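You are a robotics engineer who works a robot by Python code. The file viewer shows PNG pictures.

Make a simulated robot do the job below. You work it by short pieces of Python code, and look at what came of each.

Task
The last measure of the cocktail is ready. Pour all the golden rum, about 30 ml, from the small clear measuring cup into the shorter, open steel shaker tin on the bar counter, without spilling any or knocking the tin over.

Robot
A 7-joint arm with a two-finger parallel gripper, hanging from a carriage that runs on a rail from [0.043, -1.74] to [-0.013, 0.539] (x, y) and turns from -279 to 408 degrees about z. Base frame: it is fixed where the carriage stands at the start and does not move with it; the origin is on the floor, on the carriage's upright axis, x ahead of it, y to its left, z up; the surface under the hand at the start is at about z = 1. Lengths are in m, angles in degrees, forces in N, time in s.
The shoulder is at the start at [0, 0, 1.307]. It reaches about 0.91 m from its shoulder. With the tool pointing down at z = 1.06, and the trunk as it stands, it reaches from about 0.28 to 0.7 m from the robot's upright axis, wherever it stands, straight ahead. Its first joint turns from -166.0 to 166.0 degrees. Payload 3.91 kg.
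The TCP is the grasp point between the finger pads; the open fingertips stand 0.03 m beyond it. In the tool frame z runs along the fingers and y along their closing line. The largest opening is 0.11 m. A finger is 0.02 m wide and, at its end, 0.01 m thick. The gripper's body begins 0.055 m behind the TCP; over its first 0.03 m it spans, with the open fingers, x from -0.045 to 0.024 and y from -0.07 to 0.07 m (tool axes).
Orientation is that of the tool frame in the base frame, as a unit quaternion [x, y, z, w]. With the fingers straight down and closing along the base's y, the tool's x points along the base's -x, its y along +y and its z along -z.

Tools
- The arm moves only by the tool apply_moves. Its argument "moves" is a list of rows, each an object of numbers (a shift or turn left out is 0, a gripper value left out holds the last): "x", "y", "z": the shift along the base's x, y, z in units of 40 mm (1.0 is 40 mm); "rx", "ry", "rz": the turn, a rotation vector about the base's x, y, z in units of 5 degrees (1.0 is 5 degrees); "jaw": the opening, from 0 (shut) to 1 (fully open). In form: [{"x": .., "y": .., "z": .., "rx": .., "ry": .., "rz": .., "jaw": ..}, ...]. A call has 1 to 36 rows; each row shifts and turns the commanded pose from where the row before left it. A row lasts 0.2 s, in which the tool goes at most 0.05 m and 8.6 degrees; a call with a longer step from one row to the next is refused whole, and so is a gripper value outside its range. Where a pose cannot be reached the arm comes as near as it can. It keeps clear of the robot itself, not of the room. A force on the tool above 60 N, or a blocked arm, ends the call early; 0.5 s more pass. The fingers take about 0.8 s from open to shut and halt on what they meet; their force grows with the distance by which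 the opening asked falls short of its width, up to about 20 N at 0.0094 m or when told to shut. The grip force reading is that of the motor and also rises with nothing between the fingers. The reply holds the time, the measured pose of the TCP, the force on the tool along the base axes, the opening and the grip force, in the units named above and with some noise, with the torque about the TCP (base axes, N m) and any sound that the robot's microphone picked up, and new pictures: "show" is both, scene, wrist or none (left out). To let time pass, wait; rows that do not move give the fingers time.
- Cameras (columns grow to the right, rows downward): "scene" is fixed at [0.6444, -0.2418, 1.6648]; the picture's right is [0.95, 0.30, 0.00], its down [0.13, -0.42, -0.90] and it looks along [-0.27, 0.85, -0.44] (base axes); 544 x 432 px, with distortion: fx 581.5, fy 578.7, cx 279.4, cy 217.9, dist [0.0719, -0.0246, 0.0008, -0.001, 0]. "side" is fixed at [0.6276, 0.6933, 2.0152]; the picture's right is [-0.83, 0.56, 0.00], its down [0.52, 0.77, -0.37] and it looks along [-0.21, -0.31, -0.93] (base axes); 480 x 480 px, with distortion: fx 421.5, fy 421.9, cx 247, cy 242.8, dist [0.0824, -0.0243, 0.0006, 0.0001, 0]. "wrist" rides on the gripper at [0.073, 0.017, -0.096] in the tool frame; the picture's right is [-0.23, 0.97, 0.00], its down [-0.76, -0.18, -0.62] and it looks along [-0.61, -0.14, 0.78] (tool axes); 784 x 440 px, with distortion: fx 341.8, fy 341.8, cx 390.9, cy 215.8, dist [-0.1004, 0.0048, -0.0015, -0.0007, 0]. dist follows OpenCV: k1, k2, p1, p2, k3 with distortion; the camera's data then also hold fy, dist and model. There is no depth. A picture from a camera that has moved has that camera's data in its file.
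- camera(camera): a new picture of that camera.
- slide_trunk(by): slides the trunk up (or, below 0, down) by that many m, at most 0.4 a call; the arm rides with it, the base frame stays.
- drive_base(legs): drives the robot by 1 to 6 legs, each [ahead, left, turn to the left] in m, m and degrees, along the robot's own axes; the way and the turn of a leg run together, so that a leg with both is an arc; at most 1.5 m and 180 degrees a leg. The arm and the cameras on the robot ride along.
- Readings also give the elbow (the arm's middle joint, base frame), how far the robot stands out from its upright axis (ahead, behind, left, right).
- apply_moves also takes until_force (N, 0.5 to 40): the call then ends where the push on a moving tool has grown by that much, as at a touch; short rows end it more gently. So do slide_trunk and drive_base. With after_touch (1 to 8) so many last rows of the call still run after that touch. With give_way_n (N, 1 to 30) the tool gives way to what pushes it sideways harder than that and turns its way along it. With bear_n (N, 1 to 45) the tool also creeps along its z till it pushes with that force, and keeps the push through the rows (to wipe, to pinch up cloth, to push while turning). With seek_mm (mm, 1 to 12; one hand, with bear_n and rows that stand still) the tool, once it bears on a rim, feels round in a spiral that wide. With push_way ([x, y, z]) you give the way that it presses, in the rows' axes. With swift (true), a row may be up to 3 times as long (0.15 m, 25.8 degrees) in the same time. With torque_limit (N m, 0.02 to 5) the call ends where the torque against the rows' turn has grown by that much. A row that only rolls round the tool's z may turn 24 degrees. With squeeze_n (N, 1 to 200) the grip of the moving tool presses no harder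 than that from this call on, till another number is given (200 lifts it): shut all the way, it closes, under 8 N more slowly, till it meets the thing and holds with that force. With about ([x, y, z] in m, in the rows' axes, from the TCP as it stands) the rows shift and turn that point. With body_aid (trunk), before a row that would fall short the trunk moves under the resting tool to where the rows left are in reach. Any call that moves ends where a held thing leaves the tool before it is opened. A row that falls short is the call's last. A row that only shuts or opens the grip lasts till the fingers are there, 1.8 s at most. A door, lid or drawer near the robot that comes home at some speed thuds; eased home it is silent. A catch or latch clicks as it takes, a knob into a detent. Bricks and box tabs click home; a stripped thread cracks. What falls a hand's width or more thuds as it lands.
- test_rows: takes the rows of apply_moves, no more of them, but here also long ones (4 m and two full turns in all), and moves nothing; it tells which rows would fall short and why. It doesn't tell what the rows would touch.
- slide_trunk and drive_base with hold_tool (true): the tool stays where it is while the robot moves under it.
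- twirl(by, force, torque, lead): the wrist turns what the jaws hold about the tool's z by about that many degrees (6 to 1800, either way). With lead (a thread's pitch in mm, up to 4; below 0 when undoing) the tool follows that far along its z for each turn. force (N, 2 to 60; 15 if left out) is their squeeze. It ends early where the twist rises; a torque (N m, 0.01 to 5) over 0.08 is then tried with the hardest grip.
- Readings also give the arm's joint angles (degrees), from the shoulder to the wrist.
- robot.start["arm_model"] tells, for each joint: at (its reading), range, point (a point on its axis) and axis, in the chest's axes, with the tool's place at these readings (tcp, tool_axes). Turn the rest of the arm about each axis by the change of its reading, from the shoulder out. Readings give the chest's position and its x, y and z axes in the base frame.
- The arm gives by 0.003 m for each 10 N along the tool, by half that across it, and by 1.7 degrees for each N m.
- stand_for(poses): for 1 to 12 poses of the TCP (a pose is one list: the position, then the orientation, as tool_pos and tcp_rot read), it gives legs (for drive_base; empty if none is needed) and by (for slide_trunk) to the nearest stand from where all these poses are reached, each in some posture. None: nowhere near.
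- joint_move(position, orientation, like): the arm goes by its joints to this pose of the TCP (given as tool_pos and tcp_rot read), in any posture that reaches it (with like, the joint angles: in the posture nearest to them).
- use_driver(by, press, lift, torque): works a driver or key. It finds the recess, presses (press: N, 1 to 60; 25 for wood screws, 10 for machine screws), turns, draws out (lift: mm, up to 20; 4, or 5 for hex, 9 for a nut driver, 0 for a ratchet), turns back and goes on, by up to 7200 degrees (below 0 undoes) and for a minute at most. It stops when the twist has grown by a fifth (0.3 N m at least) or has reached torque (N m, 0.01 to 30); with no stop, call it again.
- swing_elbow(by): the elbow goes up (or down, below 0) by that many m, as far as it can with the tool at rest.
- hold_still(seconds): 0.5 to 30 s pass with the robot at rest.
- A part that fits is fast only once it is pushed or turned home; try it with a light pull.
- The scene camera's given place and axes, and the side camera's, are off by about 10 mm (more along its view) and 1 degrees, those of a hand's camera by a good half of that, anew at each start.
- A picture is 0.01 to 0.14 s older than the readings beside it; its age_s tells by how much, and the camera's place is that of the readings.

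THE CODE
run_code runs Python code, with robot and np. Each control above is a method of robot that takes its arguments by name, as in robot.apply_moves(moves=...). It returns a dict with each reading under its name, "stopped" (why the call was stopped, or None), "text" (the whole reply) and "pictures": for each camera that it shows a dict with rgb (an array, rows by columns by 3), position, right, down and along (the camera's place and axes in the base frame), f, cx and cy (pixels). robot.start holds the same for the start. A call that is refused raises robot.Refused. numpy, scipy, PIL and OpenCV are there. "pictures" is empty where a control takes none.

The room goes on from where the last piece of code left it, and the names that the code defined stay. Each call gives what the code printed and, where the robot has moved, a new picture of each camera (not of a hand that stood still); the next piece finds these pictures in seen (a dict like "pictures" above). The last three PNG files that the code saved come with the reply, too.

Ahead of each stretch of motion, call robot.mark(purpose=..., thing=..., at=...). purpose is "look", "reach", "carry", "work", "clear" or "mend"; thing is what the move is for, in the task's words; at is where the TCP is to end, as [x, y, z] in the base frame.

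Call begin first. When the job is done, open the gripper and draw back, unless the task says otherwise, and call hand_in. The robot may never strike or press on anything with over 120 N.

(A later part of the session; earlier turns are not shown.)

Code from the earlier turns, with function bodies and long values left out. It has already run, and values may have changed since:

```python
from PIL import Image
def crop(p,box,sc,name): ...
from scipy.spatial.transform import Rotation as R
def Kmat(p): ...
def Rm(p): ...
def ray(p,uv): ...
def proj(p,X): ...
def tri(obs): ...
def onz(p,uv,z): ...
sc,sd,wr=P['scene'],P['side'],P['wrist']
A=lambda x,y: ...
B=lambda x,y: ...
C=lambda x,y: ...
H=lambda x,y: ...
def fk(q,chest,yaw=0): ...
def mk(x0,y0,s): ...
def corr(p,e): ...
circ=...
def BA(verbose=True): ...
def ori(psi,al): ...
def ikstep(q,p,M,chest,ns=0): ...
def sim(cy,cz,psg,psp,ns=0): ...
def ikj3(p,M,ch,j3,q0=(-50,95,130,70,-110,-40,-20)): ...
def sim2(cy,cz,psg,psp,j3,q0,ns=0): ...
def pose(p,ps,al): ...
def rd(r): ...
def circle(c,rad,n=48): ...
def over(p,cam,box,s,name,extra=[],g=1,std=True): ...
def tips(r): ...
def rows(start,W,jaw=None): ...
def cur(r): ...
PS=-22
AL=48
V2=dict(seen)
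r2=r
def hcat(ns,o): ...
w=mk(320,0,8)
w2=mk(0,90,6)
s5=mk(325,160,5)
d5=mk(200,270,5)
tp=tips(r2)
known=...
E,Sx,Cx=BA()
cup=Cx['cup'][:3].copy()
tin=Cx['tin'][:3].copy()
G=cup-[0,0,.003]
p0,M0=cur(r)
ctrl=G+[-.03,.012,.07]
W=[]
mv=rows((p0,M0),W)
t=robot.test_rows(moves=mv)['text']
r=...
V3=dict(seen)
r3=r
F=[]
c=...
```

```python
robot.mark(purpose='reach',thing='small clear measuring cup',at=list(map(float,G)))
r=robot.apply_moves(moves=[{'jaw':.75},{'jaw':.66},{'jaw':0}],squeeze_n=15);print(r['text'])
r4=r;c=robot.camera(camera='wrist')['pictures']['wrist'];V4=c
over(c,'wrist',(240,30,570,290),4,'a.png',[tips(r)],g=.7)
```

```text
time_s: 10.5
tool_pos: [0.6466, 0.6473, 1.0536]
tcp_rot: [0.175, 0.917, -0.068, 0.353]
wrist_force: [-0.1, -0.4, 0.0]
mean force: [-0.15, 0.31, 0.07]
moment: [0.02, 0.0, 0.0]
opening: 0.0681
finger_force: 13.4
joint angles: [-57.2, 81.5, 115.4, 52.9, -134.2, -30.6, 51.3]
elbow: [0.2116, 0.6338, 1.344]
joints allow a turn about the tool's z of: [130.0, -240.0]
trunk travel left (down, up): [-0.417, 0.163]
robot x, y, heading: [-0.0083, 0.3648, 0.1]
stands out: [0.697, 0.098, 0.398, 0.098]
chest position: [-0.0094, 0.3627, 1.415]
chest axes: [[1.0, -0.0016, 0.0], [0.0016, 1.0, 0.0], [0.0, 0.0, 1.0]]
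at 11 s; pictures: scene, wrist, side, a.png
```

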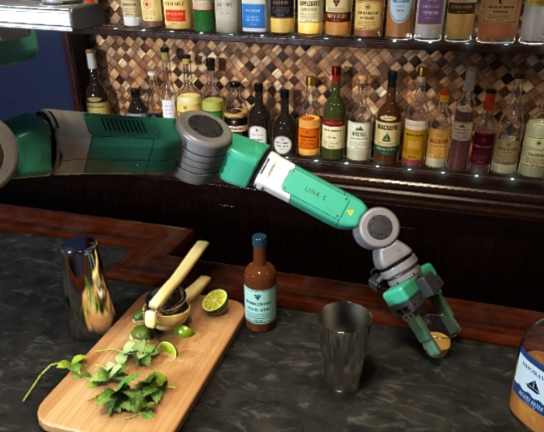

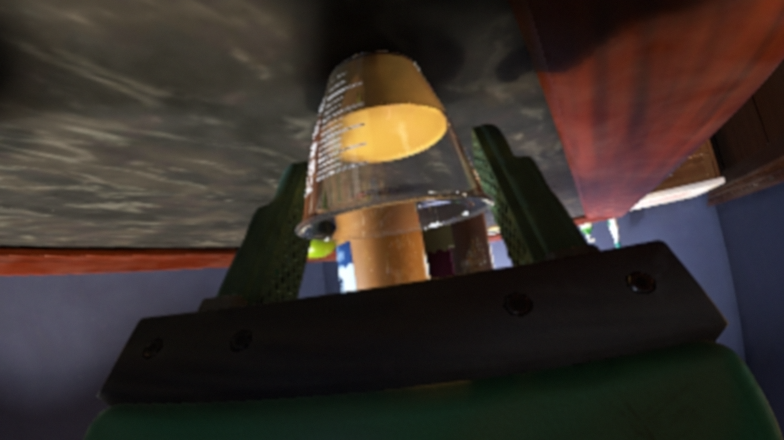

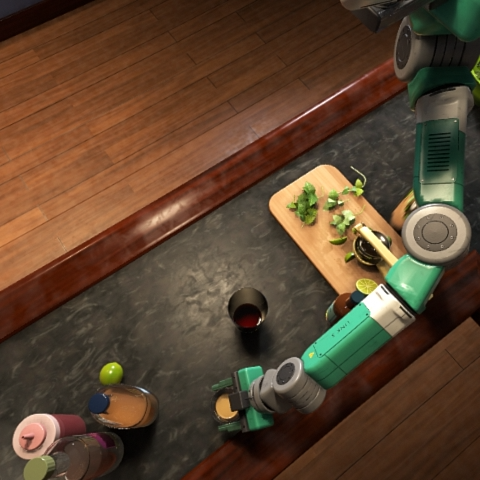

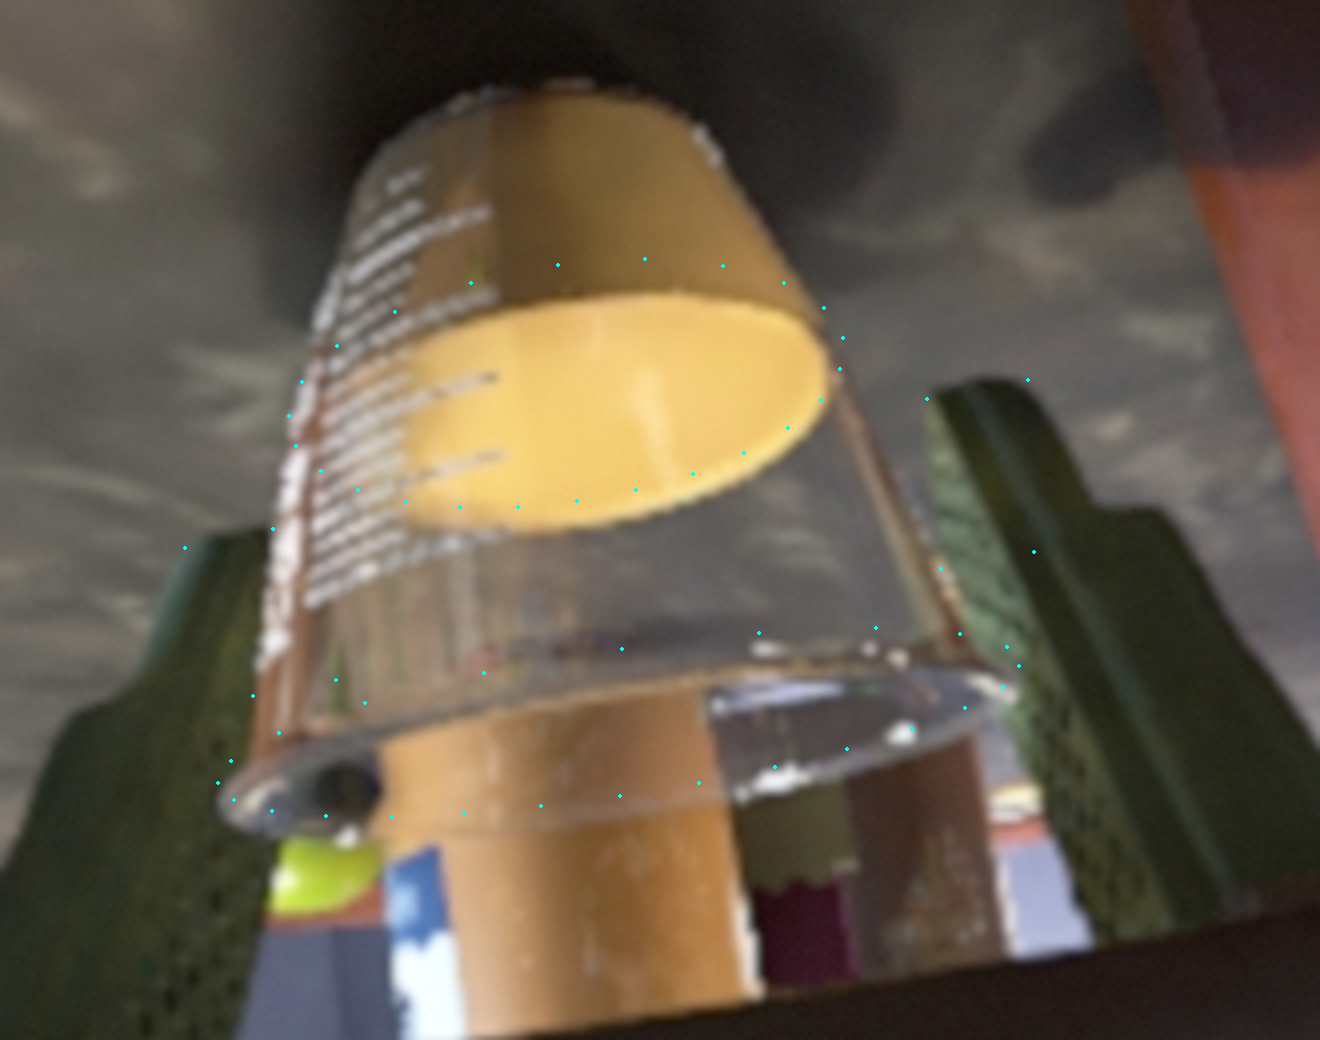

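```python
Gp,Gm=cur(r4)
def hv(ps): return np.array([np.cos(np.radians(ps)),np.sin(np.radians(ps)),0])
Mg=ori(PS,AL)
lipT=Mg.T@(hv(PS)*.034+[0,0,.004])
cupT=np.vstack([circle([0,0,.004-.056*u],.0345-.016*u,36) for u in np.linspace(0,1,12)])@Mg
def box(x,y,z,n=6): return np.array(np.meshgrid(np.linspace(*x,n),np.linspace(*y,n),np.linspace(*z,n))).reshape(3,-1).T
handT=np.vstack([box((-.01,.01),(.034,.05),(-.055,.03)),box((-.01,.01),(-.05,-.034),(-.055,.03)),box((-.048,.028),(-.07,.07),(-.11,-.055),9),box((.05,.105),(-.01,.045),(-.135,-.08)),box((-.06,.06),(-.06,.06),(-.26,-.11))])
g=box((-.033,.033),(-.033,.033),(-.053,0),70);g=g[np.hypot(g[:,0],g[:,1])<.0325+g[:,2]*.28];dv=(.066/69)**2*(.053/69)*1e6
for a in range(30,85,5):
    s,c=np.sin(np.radians(a)),np.cos(np.radians(a));print(a,round(((g[:,2]*c-g[:,0]*s)<-.0325*s).sum()*dv,1),end='; ')
print()
from scipy.interpolate import PchipInterpolator as PI
PP=-85
lp=PI([0,30,50,70,90,112],[[-.028,.078],[-.019,.055],[-.014,.035],[-.012,.025],[-.008,.021],[-.005,.02]])
def pour(a):
    M=ori(PP,AL+a);s,h=lp(a);return tin+hv(PP)*s+[0,0,h]-M@lipT,M
tinP=np.vstack([circle(tin-[0,0,.13*u],.0425-.012*u,72) for u in np.linspace(0,1,14)])
from scipy.spatial import cKDTree
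kd=cKDTree(tinP)
def clr(p,M): return round(kd.query(cupT@M.T+p)[0].min(),3),round(kd.query(handT@M.T+p)[0].min(),3)
print([(a,*clr(*pour(a))) for a in range(0,113,8)])
def carry(n=16):
    Pe=pour(0)[0];c1=Gp+[0,0,.13];c2=Pe+[.08,.04,.015];W=[]
    for t in np.linspace(0,1,n+1):
        s=t*t*(3-2*t);u=np.clip((t-.2)/.8,0,1);u=u*u*(3-2*u)
        W.append(((1-s)**3*Gp+3*s*(1-s)**2*c1+3*s*s*(1-s)*c2+s**3*Pe,ori(PS+(PP-PS)*u,AL)))
    return W
WC=carry(18)
for w_ in WC: print(w_[0],clr(*w_))
print(robot.test_rows(moves=rows(cur(r),WC[1:]+[pour(a) for a in range(7,113,7)]))['text'])
```

```text
30 58.5; 35 50.5; 40 42.4; 45 34.0; 50 25.2; 55 17.5; 60 10.9; 65 5.6; 70 1.7; 75 0.0; 80 0.0; 
[(0, np.float64(0.022), np.float64(0.048)), (8, np.float64(0.02), np.float64(0.047)), (16, np.float64(0.02), np.float64(0.046)), (24, np.float64(0.022), np.float64(0.044)), (32, np.float64(0.023), np.float64(0.04)), (40, np.float64(0.022), np.float64(0.034)), (48, np.float64(0.02), np.float64(0.029)), (56, np.float64(0.02), np.float64(0.026)), (64, np.float64(0.021), np.float64(0.025)), (72, np.float64(0.023), np.float64(0.025)), (80, np.float64(0.025), np.float64(0.026)), (88, np.float64(0.028), np.float64(0.027)), (96, np.float64(0.032), np.float64(0.029)), (104, np.float64(0.034), np.float64(0.031)), (112, np.float64(0.034), np.float64(0.033))]
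[0.6466 0.6473 1.0536] (np.float64(0.121), np.float64(0.061))
[0.6466 0.6473 1.0571] (np.float64(0.121), np.float64(0.061))
[0.6464 0.6472 1.0666] (np.float64(0.119), np.float64(0.061))
[0.6455 0.6468 1.081 ] (np.float64(0.117), np.float64(0.06))
[0.6436 0.646  1.0985] (np.float64(0.114), np.float64(0.059))
[0.6399 0.6444 1.1175] (np.float64(0.108), np.float64(0.059))
[0.6342 0.6418 1.1367] (np.float64(0.102), np.float64(0.063))
[0.6263 0.6383 1.1548] (np.float64(0.098), np.float64(0.071))
[0.616  0.6337 1.1708] (np.float64(0.092), np.float64(0.072))
[0.6037 0.628  1.1842] (np.float64(0.084), np.float64(0.061))
[0.5898 0.6216 1.1945] (np.float64(0.073), np.float64(0.052))
[0.5747 0.6146 1.2018] (np.float64(0.061), np.float64(0.048))
[0.5593 0.6073 1.2064] (np.float64(0.049), np.float64(0.048))
[0.5443 0.6001 1.2086] (np.float64(0.039), np.float64(0.049))
[0.5304 0.5933 1.2091] (np.float64(0.032), np.float64(0.049))
[0.5184 0.5875 1.2084] (np.float64(0.027), np.float64(0.049))
[0.509  0.5829 1.2073] (np.float64(0.024), np.float64(0.048))
[0.503  0.5798 1.2064] (np.float64(0.022), np.float64(0.048))
[0.5008 0.5788 1.206 ] (np.float64(0.022), np.float64(0.048))
every row is in reach
at 11 s; pictures: scene, wrist, side
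```

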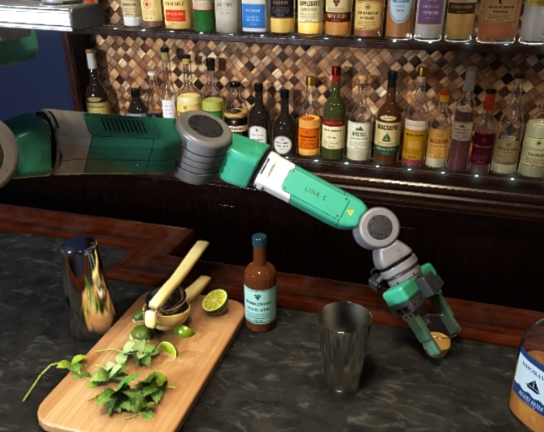

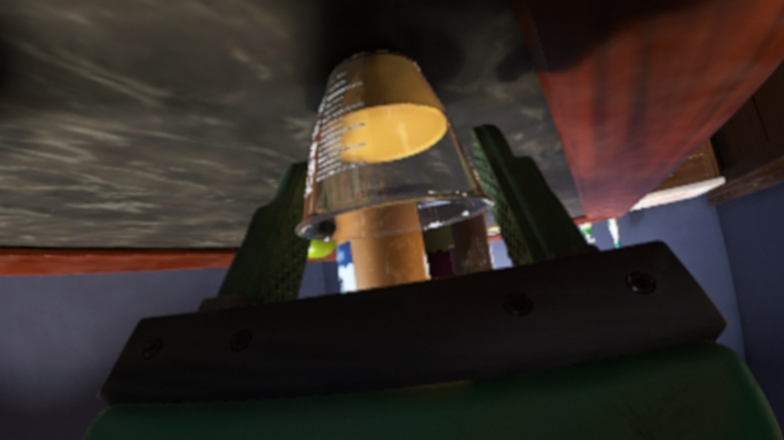

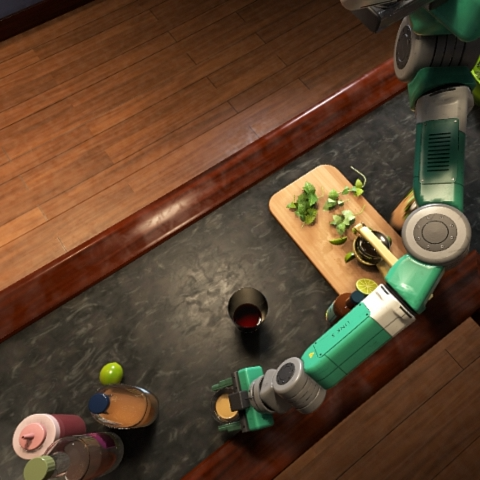

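```python
robot.mark(purpose='carry',thing='small clear measuring cup',at=list(map(float,WC[-1][0])))
r=robot.apply_moves(moves=rows(cur(r),WC[1:]));print(r['text'])
c=robot.camera(camera='wrist')['pictures']['wrist']
def held(r): 
    p,M=cur(r);return [cupT[:36]@M.T+p,cupT[-36:]@M.T+p,circle(tin,.0416)]
over(c,'wrist',(200,0,600,300),3,'a.png',held(r),g=.7,std=False)
```

```text
time_s: 14.7
tool_pos: [0.5006, 0.5792, 1.204]
tcp_rot: [0.633, 0.687, -0.242, 0.263]
wrist_force: [0.3, -0.3, -0.1]
moment: [0.0, 0.01, -0.01]
opening: 0.0681
finger_force: 13.8
joint angles: [-69.6, 91.4, 101.8, 70.9, -137.9, -78.4, 93.1]
elbow: [0.1495, 0.6858, 1.4151]
joints allow a turn about the tool's z of: [90.0, -280.0]
trunk travel left (down, up): [-0.417, 0.163]
robot x, y, heading: [-0.0083, 0.3648, 0.1]
stands out: [0.564, 0.094, 0.413, 0.094]
chest position: [-0.0094, 0.3627, 1.4153]
chest axes: [[1.0, -0.0016, 0.0], [0.0016, 1.0, 0.0], [0.0, 0.0, 1.0]]
at 15 s; pictures: scene, wrist, side, a.png
```

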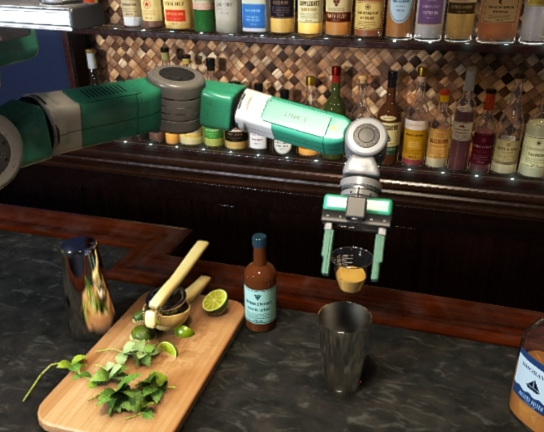

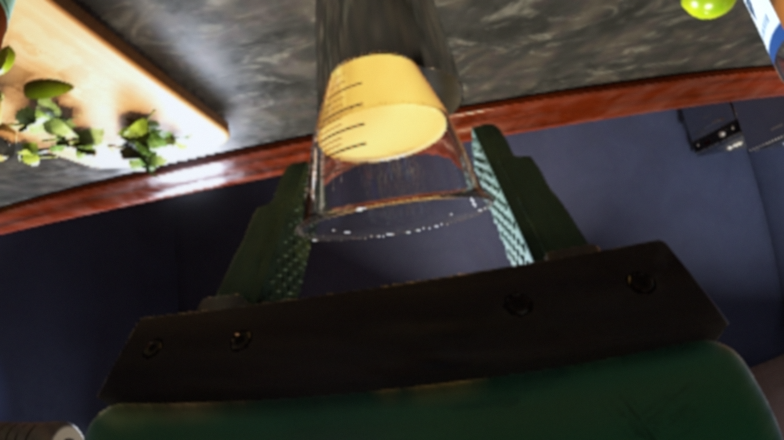

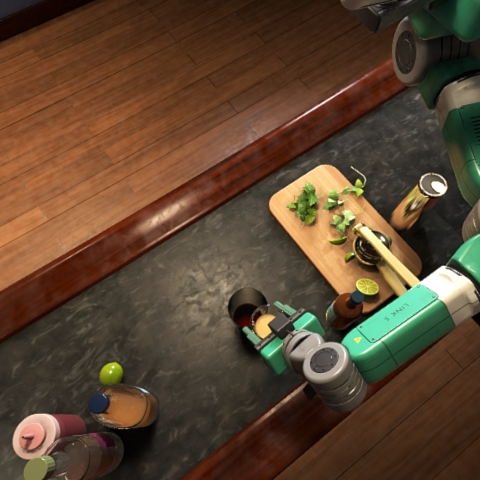

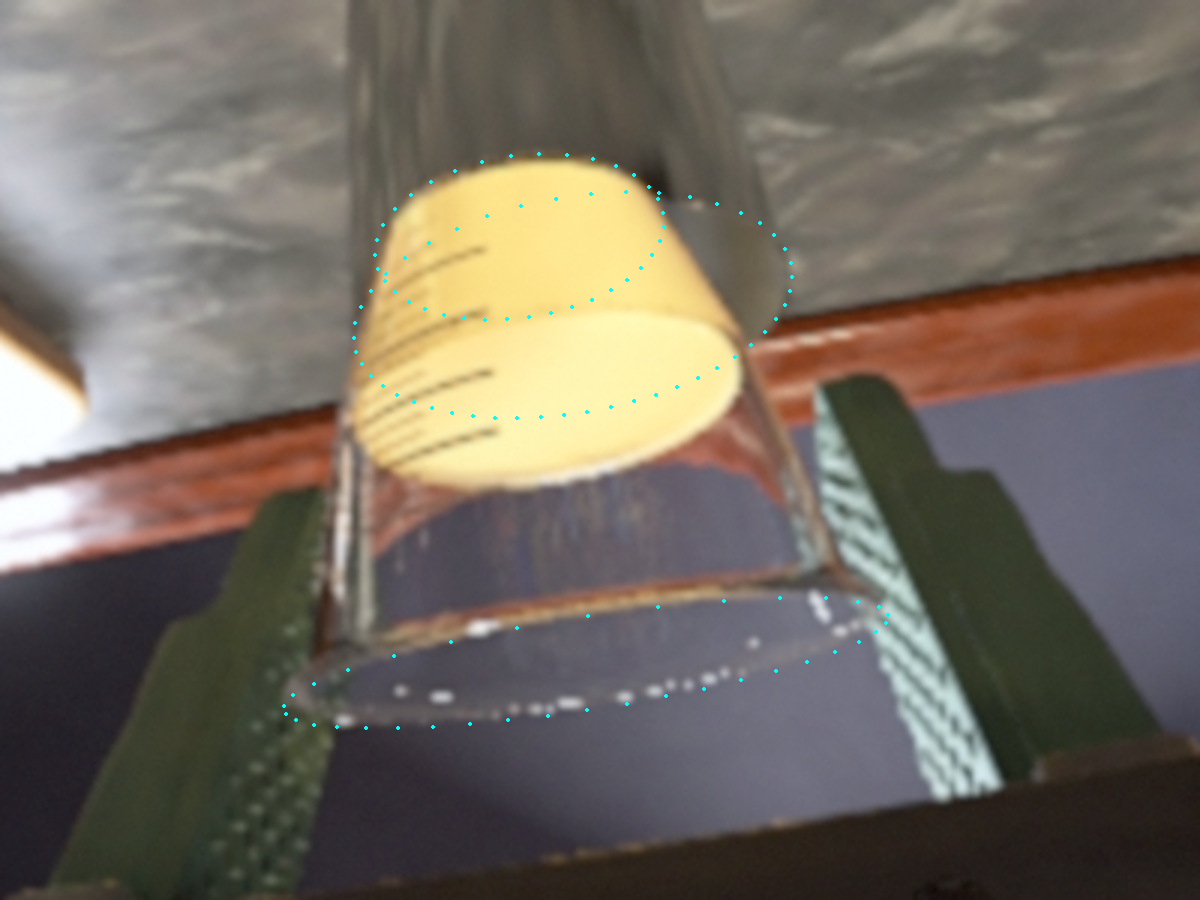

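```python
robot.mark(purpose='work',thing='pour the golden rum into the shorter steel shaker tin',at=list(map(float,pour(108)[0])))
r=robot.apply_moves(moves=rows(cur(r),[pour(a) for a in [2,6,11,16,21,26,30,34,37,39]]));print(r['text'])
print(pour(39)[0])
c=robot.camera(camera='wrist')['pictures']['wrist']
over(c,'wrist',(200,0,600,300),3,'a.png',held(r),g=.7,std=False)
```

```text
time_s: 17.2
tool_pos: [0.5014, 0.5603, 1.197]
tcp_rot: [0.675, 0.737, -0.017, 0.021]
wrist_force: [0.2, 0.1, -0.8]
moment: [-0.02, 0.01, 0.0]
opening: 0.0681
finger_force: 13.9
joint angles: [-62.1, 108.8, 113.1, 89.2, -113.6, -67.0, 66.6]
elbow: [0.1832, 0.6507, 1.5136]
joints allow a turn about the tool's z of: [110.0, -80.0]
trunk travel left (down, up): [-0.417, 0.163]
robot x, y, heading: [-0.0083, 0.3648, 0.1]
stands out: [0.568, 0.096, 0.364, 0.096]
chest position: [-0.0089, 0.3615, 1.4154]
chest axes: [[1.0, -0.0016, -0.0001], [0.0016, 1.0, 0.0], [0.0001, 0.0, 1.0]]
[0.5023 0.5622 1.1959]
at 18 s; pictures: scene, wrist, side, a.png
```

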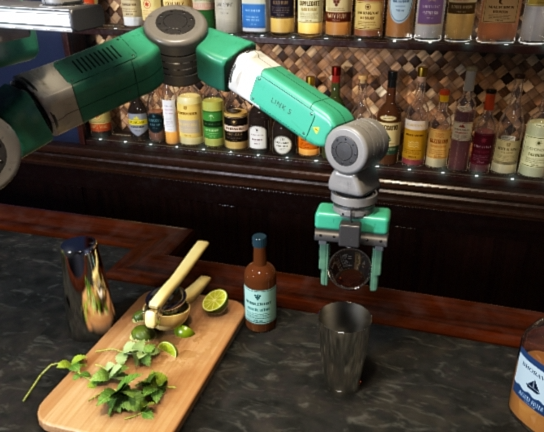

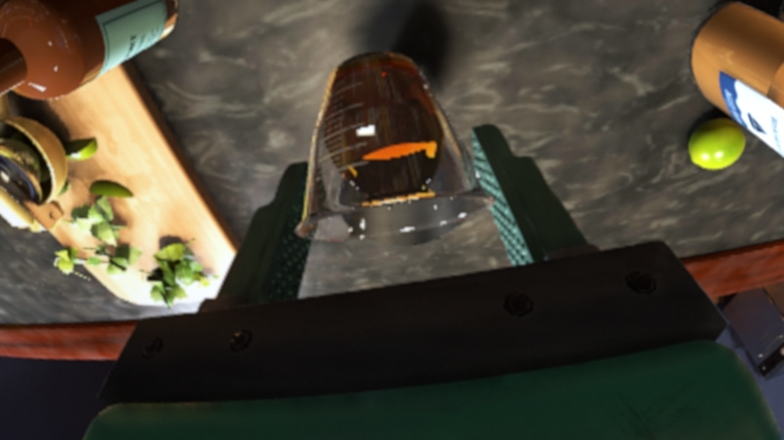

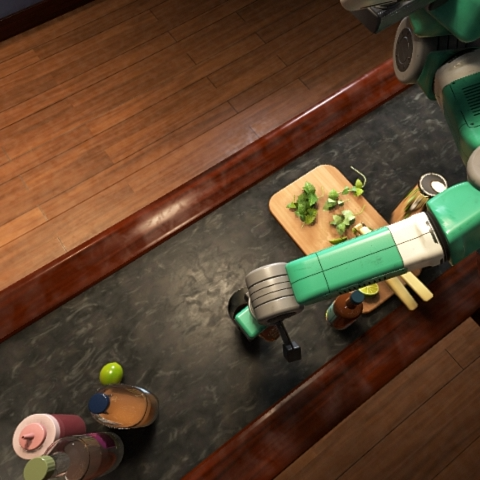

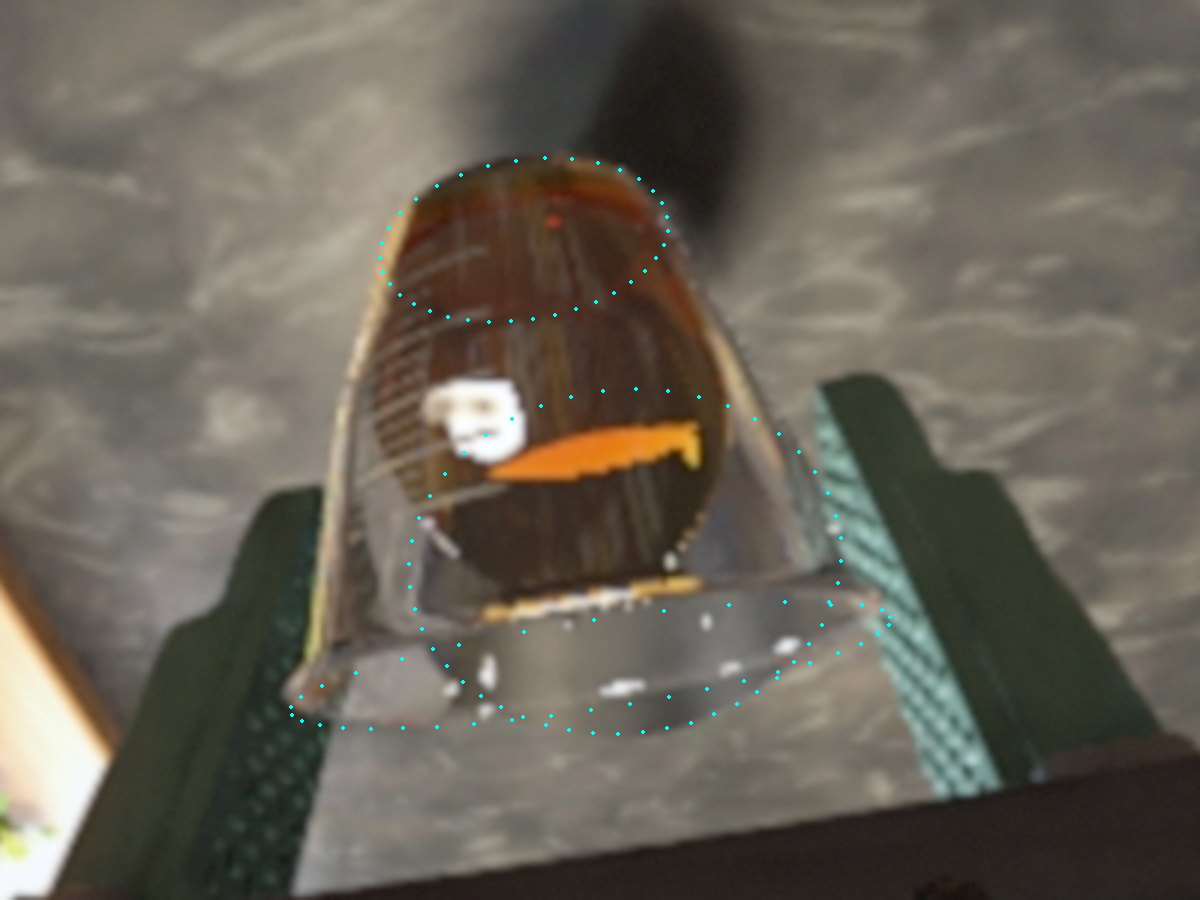

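```python
angs=[41,43.5,46,48.5,51,53.5,56,58.5,61,64,67,70,73,77,81,85,89,93,97,101,104,107,108]
mv=rows(cur(r),[pour(a) for a in angs])+[{'x':0}]*8
t=robot.test_rows(moves=mv)['text'];print(t)
if t.startswith('every'):
    robot.mark(purpose='work',thing='pour the golden rum into the shorter steel shaker tin',at=list(map(float,pour(108)[0])))
    r=robot.apply_moves(moves=mv);print(r['text']);print(pour(108)[0])
    c=robot.camera(camera='wrist')['pictures']['wrist']
    over(c,'wrist',(200,0,600,300),3,'a.png',[],g=.7,std=False)
    c=robot.camera(camera='scene')['pictures']['scene']
    over(c,'scene',(280,220,420,420),5,'b.png',[],g=.7,std=False)
```

```text
every row is in reach
time_s: 24.1
tool_pos: [0.5073, 0.5169, 1.1853]
tcp_rot: [0.565, 0.618, 0.369, -0.403]
wrist_force: [0.1, 0.6, -0.3]
mean force: [-0.07, 0.05, -0.24]
moment: [0.0, 0.0, -0.03]
opening: 0.0681
finger_force: 13.0
joint angles: [-29.1, 103.9, 131.2, 88.4, -73.5, -107.8, 29.8]
elbow: [0.3114, 0.5084, 1.4758]
joints allow a turn about the tool's z of: [140.0, -200.0]
trunk travel left (down, up): [-0.417, 0.163]
robot x, y, heading: [-0.0083, 0.3648, 0.1]
stands out: [0.59, 0.096, 0.23, 0.096]
chest position: [-0.0088, 0.3615, 1.4159]
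chest axes: [[1.0, -0.0016, 0.0], [0.0016, 1.0, 0.0], [0.0, 0.0, 1.0]]
[0.5064 0.5158 1.1856]
at 24 s; pictures: scene, wrist, side, a.png, b.png
```

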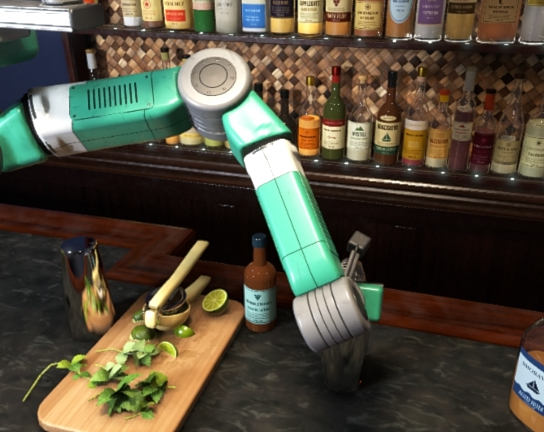

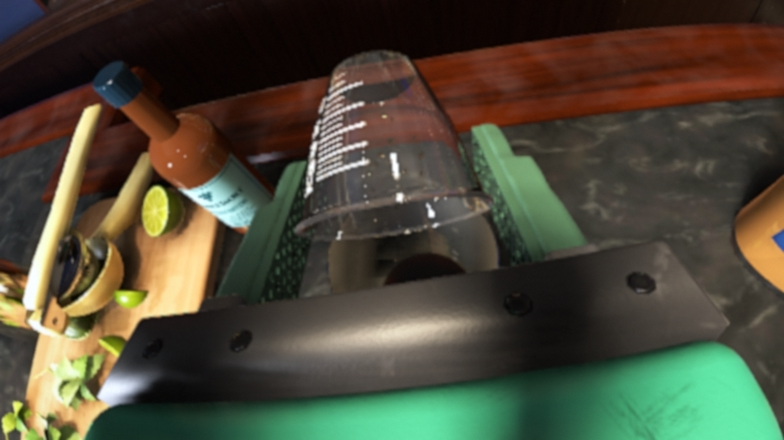

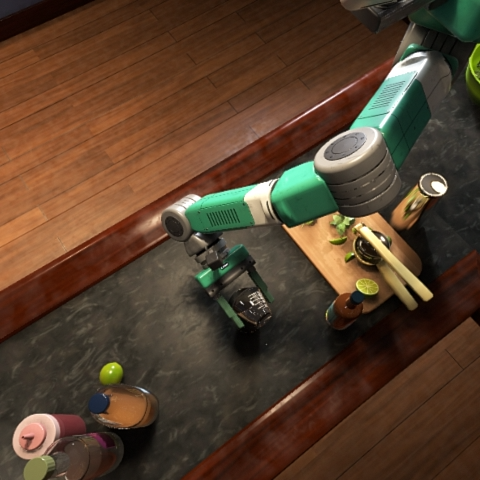

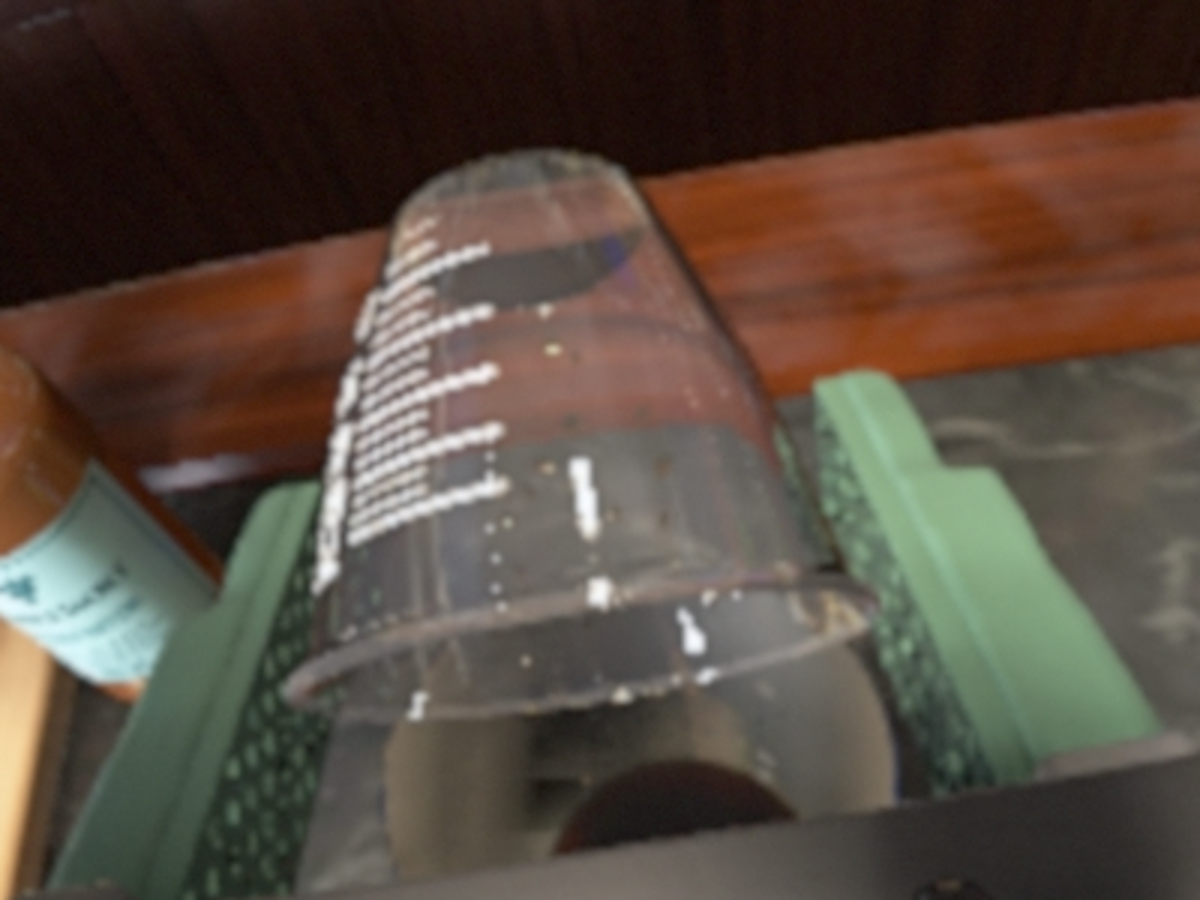

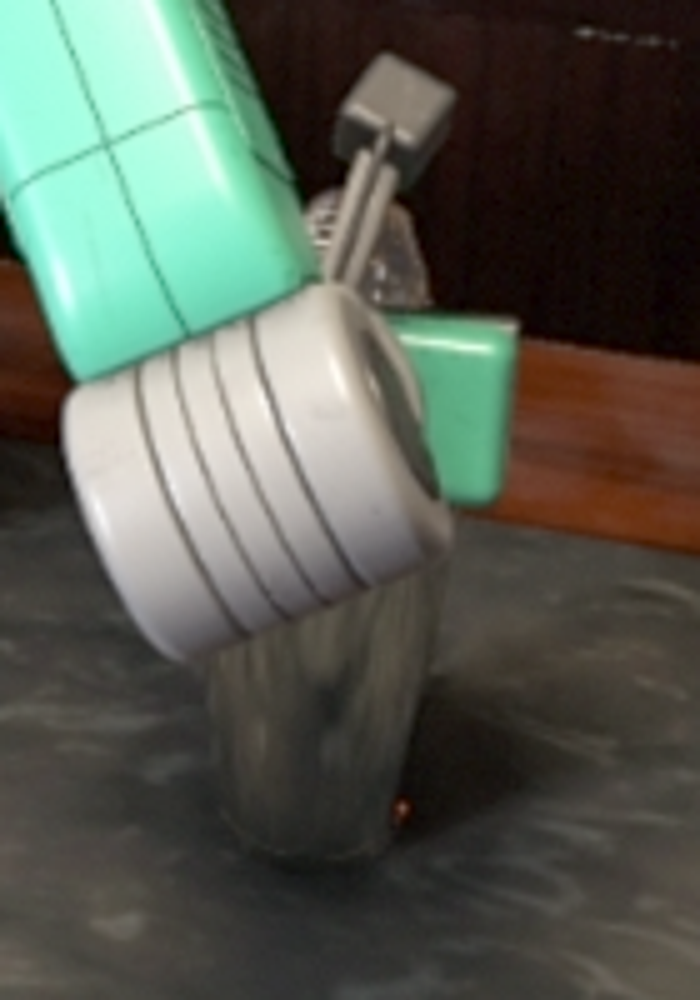

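```python
robot.mark(purpose='carry',thing='small clear measuring cup',at=list(map(float,Gp)))
Wb=[pour(a) for a in [105,99,91,83,75,67,59,51,43,35,27,19,11,5]]+[WC[i] for i in [17,15,14,13,12,11,10,9,8,7,6,5]]
mv=rows(cur(r),Wb);t=robot.test_rows(moves=mv)['text'];print(t)
if t.startswith('every'):
    r=robot.apply_moves(moves=mv);print(r['text']);print(Wb[-1][0])
    c=robot.camera(camera='wrist')['pictures']['wrist']
    over(c,'wrist',(240,30,570,290),4,'a.png',held(r),g=.7,std=False)
    q,e=ikstep(r['joint angles'],Gp,Gm,np.array(r['chest position']));pts=fk(q,np.array(r['chest position']))[2];print(q,pts)
    print('forearm to bitters cap',min(np.linalg.norm(pts[4]+u*(pts[5]-pts[4])-Sx['bit']) for u in np.linspace(-.5,1,30)))
```

```text
every row is in reach
time_s: 30.0
tool_pos: [0.6416, 0.6454, 1.1188]
tcp_rot: [0.193, 0.912, -0.073, 0.354]
wrist_force: [0.2, 0.1, 0.1]
moment: [-0.01, -0.01, -0.02]
opening: 0.0681
finger_force: 13.6
joint angles: [-63.6, 80.6, 100.0, 61.4, -112.3, -40.0, 39.2]
elbow: [0.1799, 0.659, 1.3501]
joints allow a turn about the tool's z of: [130.0, -230.0]
trunk travel left (down, up): [-0.417, 0.163]
robot x, y, heading: [-0.0083, 0.3648, 0.1]
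stands out: [0.692, 0.095, 0.398, 0.095]
chest position: [-0.0088, 0.3615, 1.4156]
chest axes: [[1.0, -0.0016, 0.0], [0.0016, 1.0, 0.0], [0.0, 0.0, 1.0]]
[0.6399 0.6444 1.1175]
[ -59.6454   74.2594  100.1207   52.9184 -112.1991  -37.1761   43.6756] [[-0.0088  0.3615  1.5184]
 [-0.0088  0.3615  1.4156]
 [ 0.0431  0.4501  1.3866]
 [ 0.1952  0.6367  1.3127]
 [ 0.296   0.6815  1.2756]
 [ 0.5189  0.6981  1.2057]
 [ 0.5625  0.6808  1.1538]]
forearm to bitters cap 0.09333310566736862
at 30 s; pictures: scene, wrist, side, a.png
```

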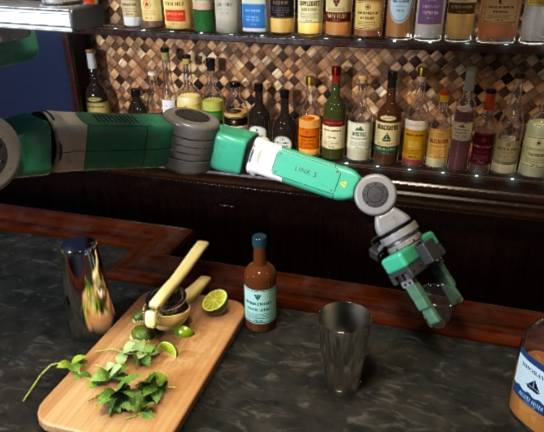

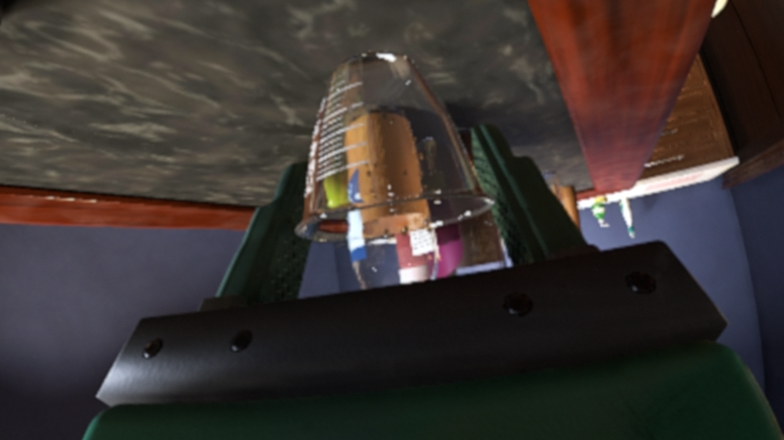

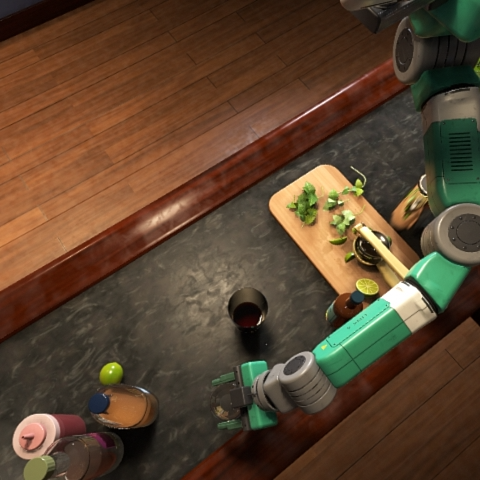

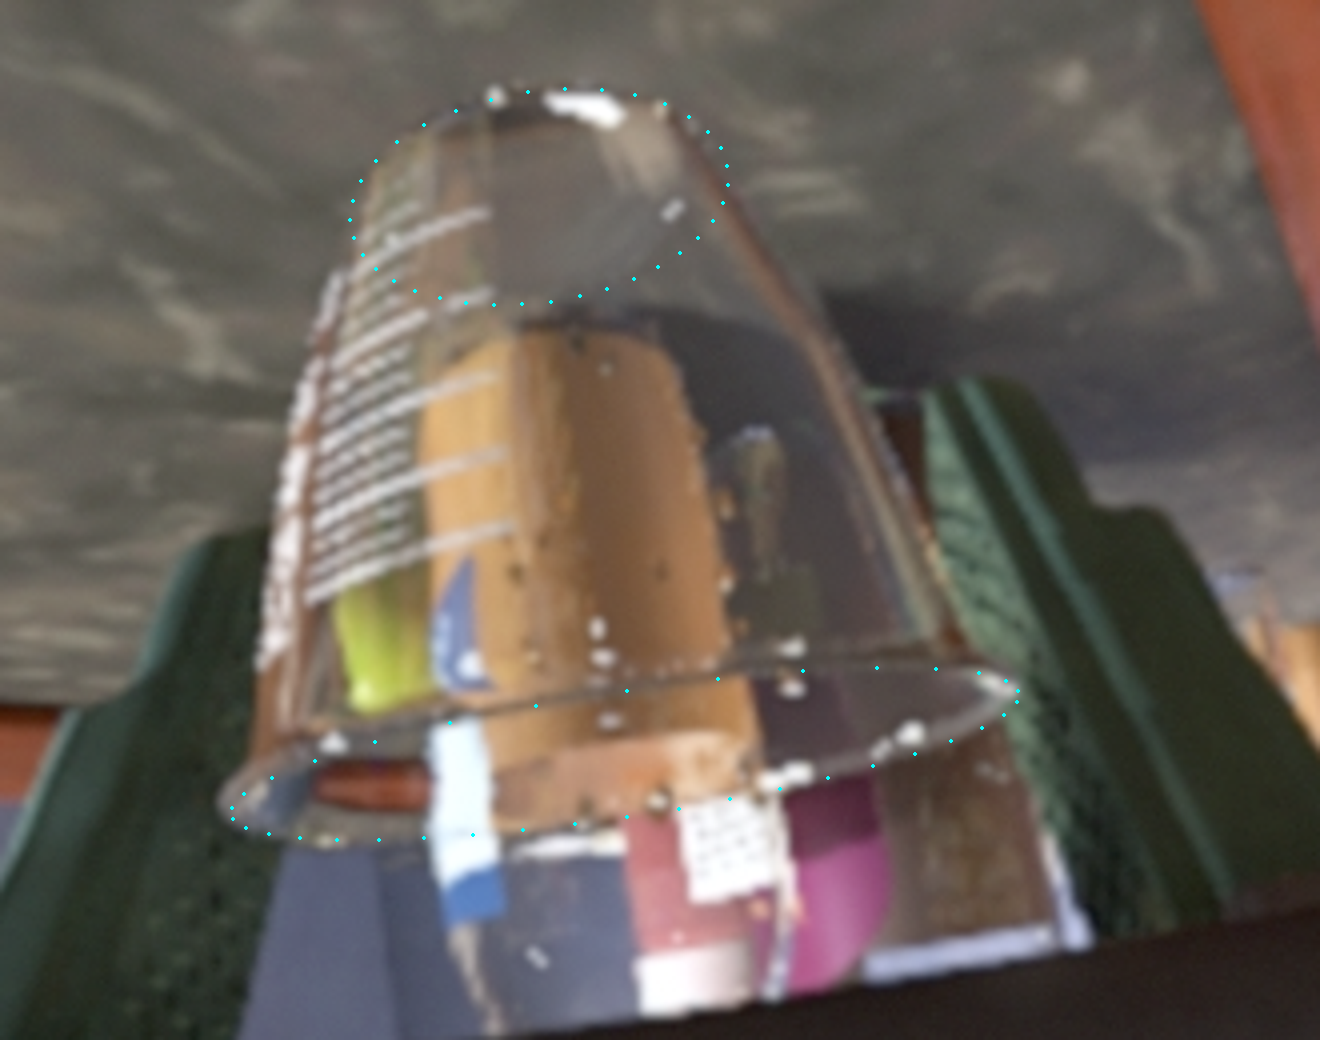

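```python
robot.mark(purpose='carry',thing='small clear measuring cup',at=list(map(float,Gp)))
p0,M0=cur(r);rv=R.from_matrix(Gm@M0.T).as_rotvec()
W=[]
for s in [.12,.35,.6,.78,.89,.95,.98,1.0]:
    u=min(1,s*1.3);p=p0+(Gp-p0)*[u,u,s];W.append((p,R.from_rotvec(rv*u).as_matrix()@M0))
r=robot.apply_moves(moves=rows((p0,M0),W));print(r['text']);print(Gp)
```

```text
time_s: 31.8
tool_pos: [0.6455, 0.6462, 1.0537]
tcp_rot: [0.174, 0.917, -0.068, 0.353]
wrist_force: [0.1, -0.5, 2.9]
moment: [0.02, 0.04, -0.02]
opening: 0.0681
finger_force: 13.7
joint angles: [-60.0, 74.5, 100.6, 53.7, -112.1, -36.9, 43.1]
elbow: [0.1944, 0.6388, 1.3141]
joints allow a turn about the tool's z of: [130.0, -230.0]
trunk travel left (down, up): [-0.417, 0.163]
robot x, y, heading: [-0.0083, 0.3648, 0.1]
stands out: [0.695, 0.097, 0.396, 0.097]
chest position: [-0.0087, 0.3616, 1.4157]
chest axes: [[1.0, -0.0016, 0.0001], [0.0016, 1.0, 0.0001], [-0.0001, -0.0001, 1.0]]
[0.6466 0.6473 1.0536]
at 32 s; pictures: scene, wrist, side
```

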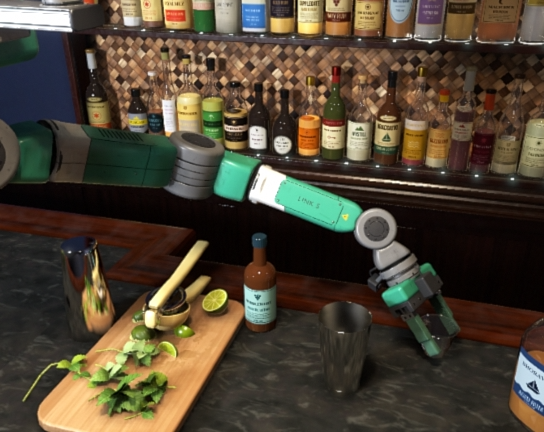

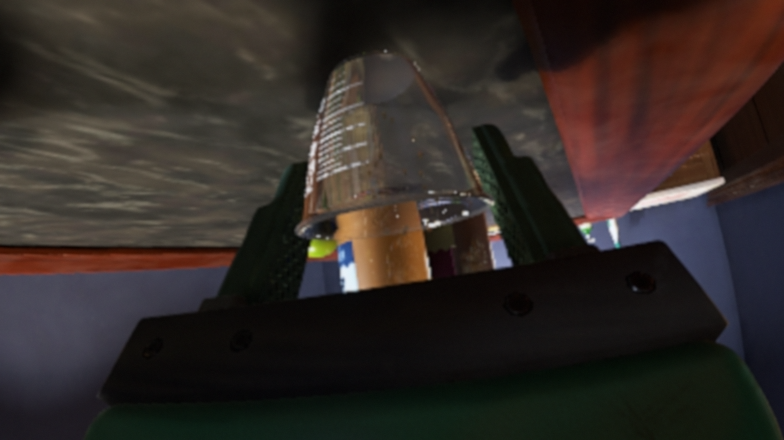

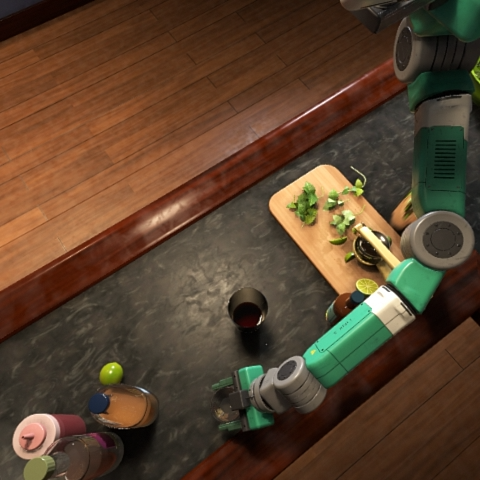

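```python
p0,M0=cur(r);Pe=p0+[-.07,.04,.22]
robot.mark(purpose='clear',thing='small clear measuring cup',at=list(map(float,Pe)))
r=robot.apply_moves(moves=[{'jaw':.9}]);rd(r)
if r['opening']>.09 and not r['stopped']:
    p0,M0=cur(r);ctrl=p0+[-.02,.008,.1];W=[]
    for t in np.linspace(0,1,10)[1:]:
        s=t*t*(3-2*t);W.append(((1-s)**2*p0+2*s*(1-s)*ctrl+s*s*Pe,M0,1.0))
    r=robot.apply_moves(moves=rows((p0,M0),W));print(r['text'])
c=robot.camera(camera='side')['pictures']['side']
over(sd,'side',(190,265,300,440),6,'c1.png',g=.6,std=False);over(c,'side',(190,265,300,440),6,'c2.png',g=.6,std=False);hcat(['c1.png','c2.png'],'a.png')
c=robot.camera(camera='scene')['pictures']['scene']
over(sc,'scene',(295,280,480,430),4,'c1.png',g=.6,std=False);over(c,'scene',(295,280,480,430),4,'c2.png',g=.6,std=False);hcat(['c1.png','c2.png'],'b.png')
```

```text
{'stopped': None, 'time_s': 32.6, 'tool_pos': [0.6449, 0.6466, 1.0519], 'tcp_rot': [0.175, 0.917, -0.068, 0.352], 'wrist_force': [-0.2, 0.5, 0.0], 'moment': [-0.01, 0.02, -0.02], 'opening': 0.099, 'finger_force': 0.0, 'joint angles': [-60.0, 74.4, 100.5, 53.5, -112.2, -36.9, 43.3], 'elbow': [0.1922, 0.639, 1.3104], 'chest position': [-0.0088, 0.3615, 1.4156]}
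time_s: 34.8
tool_pos: [0.5756, 0.6882, 1.2759]
tcp_rot: [0.174, 0.917, -0.067, 0.353]
wrist_force: [-0.5, -0.4, -0.1]
moment: [-0.01, 0.01, 0.03]
opening: 0.1101
finger_force: 0.1
joint angles: [-77.6, 95.5, 95.1, 77.8, -116.1, -47.9, 29.9]
elbow: [0.1033, 0.7011, 1.4458]
joints allow a turn about the tool's z of: [140.0, -220.0]
trunk travel left (down, up): [-0.417, 0.163]
robot x, y, heading: [-0.0083, 0.3648, 0.1]
stands out: [0.633, 0.094, 0.433, 0.094]
chest position: [-0.0092, 0.361, 1.4156]
chest axes: [[1.0, -0.0016, -0.0001], [0.0016, 1.0, 0.0], [0.0001, 0.0, 1.0]]
at 35 s; pictures: scene, wrist, side, a.png, b.png
```

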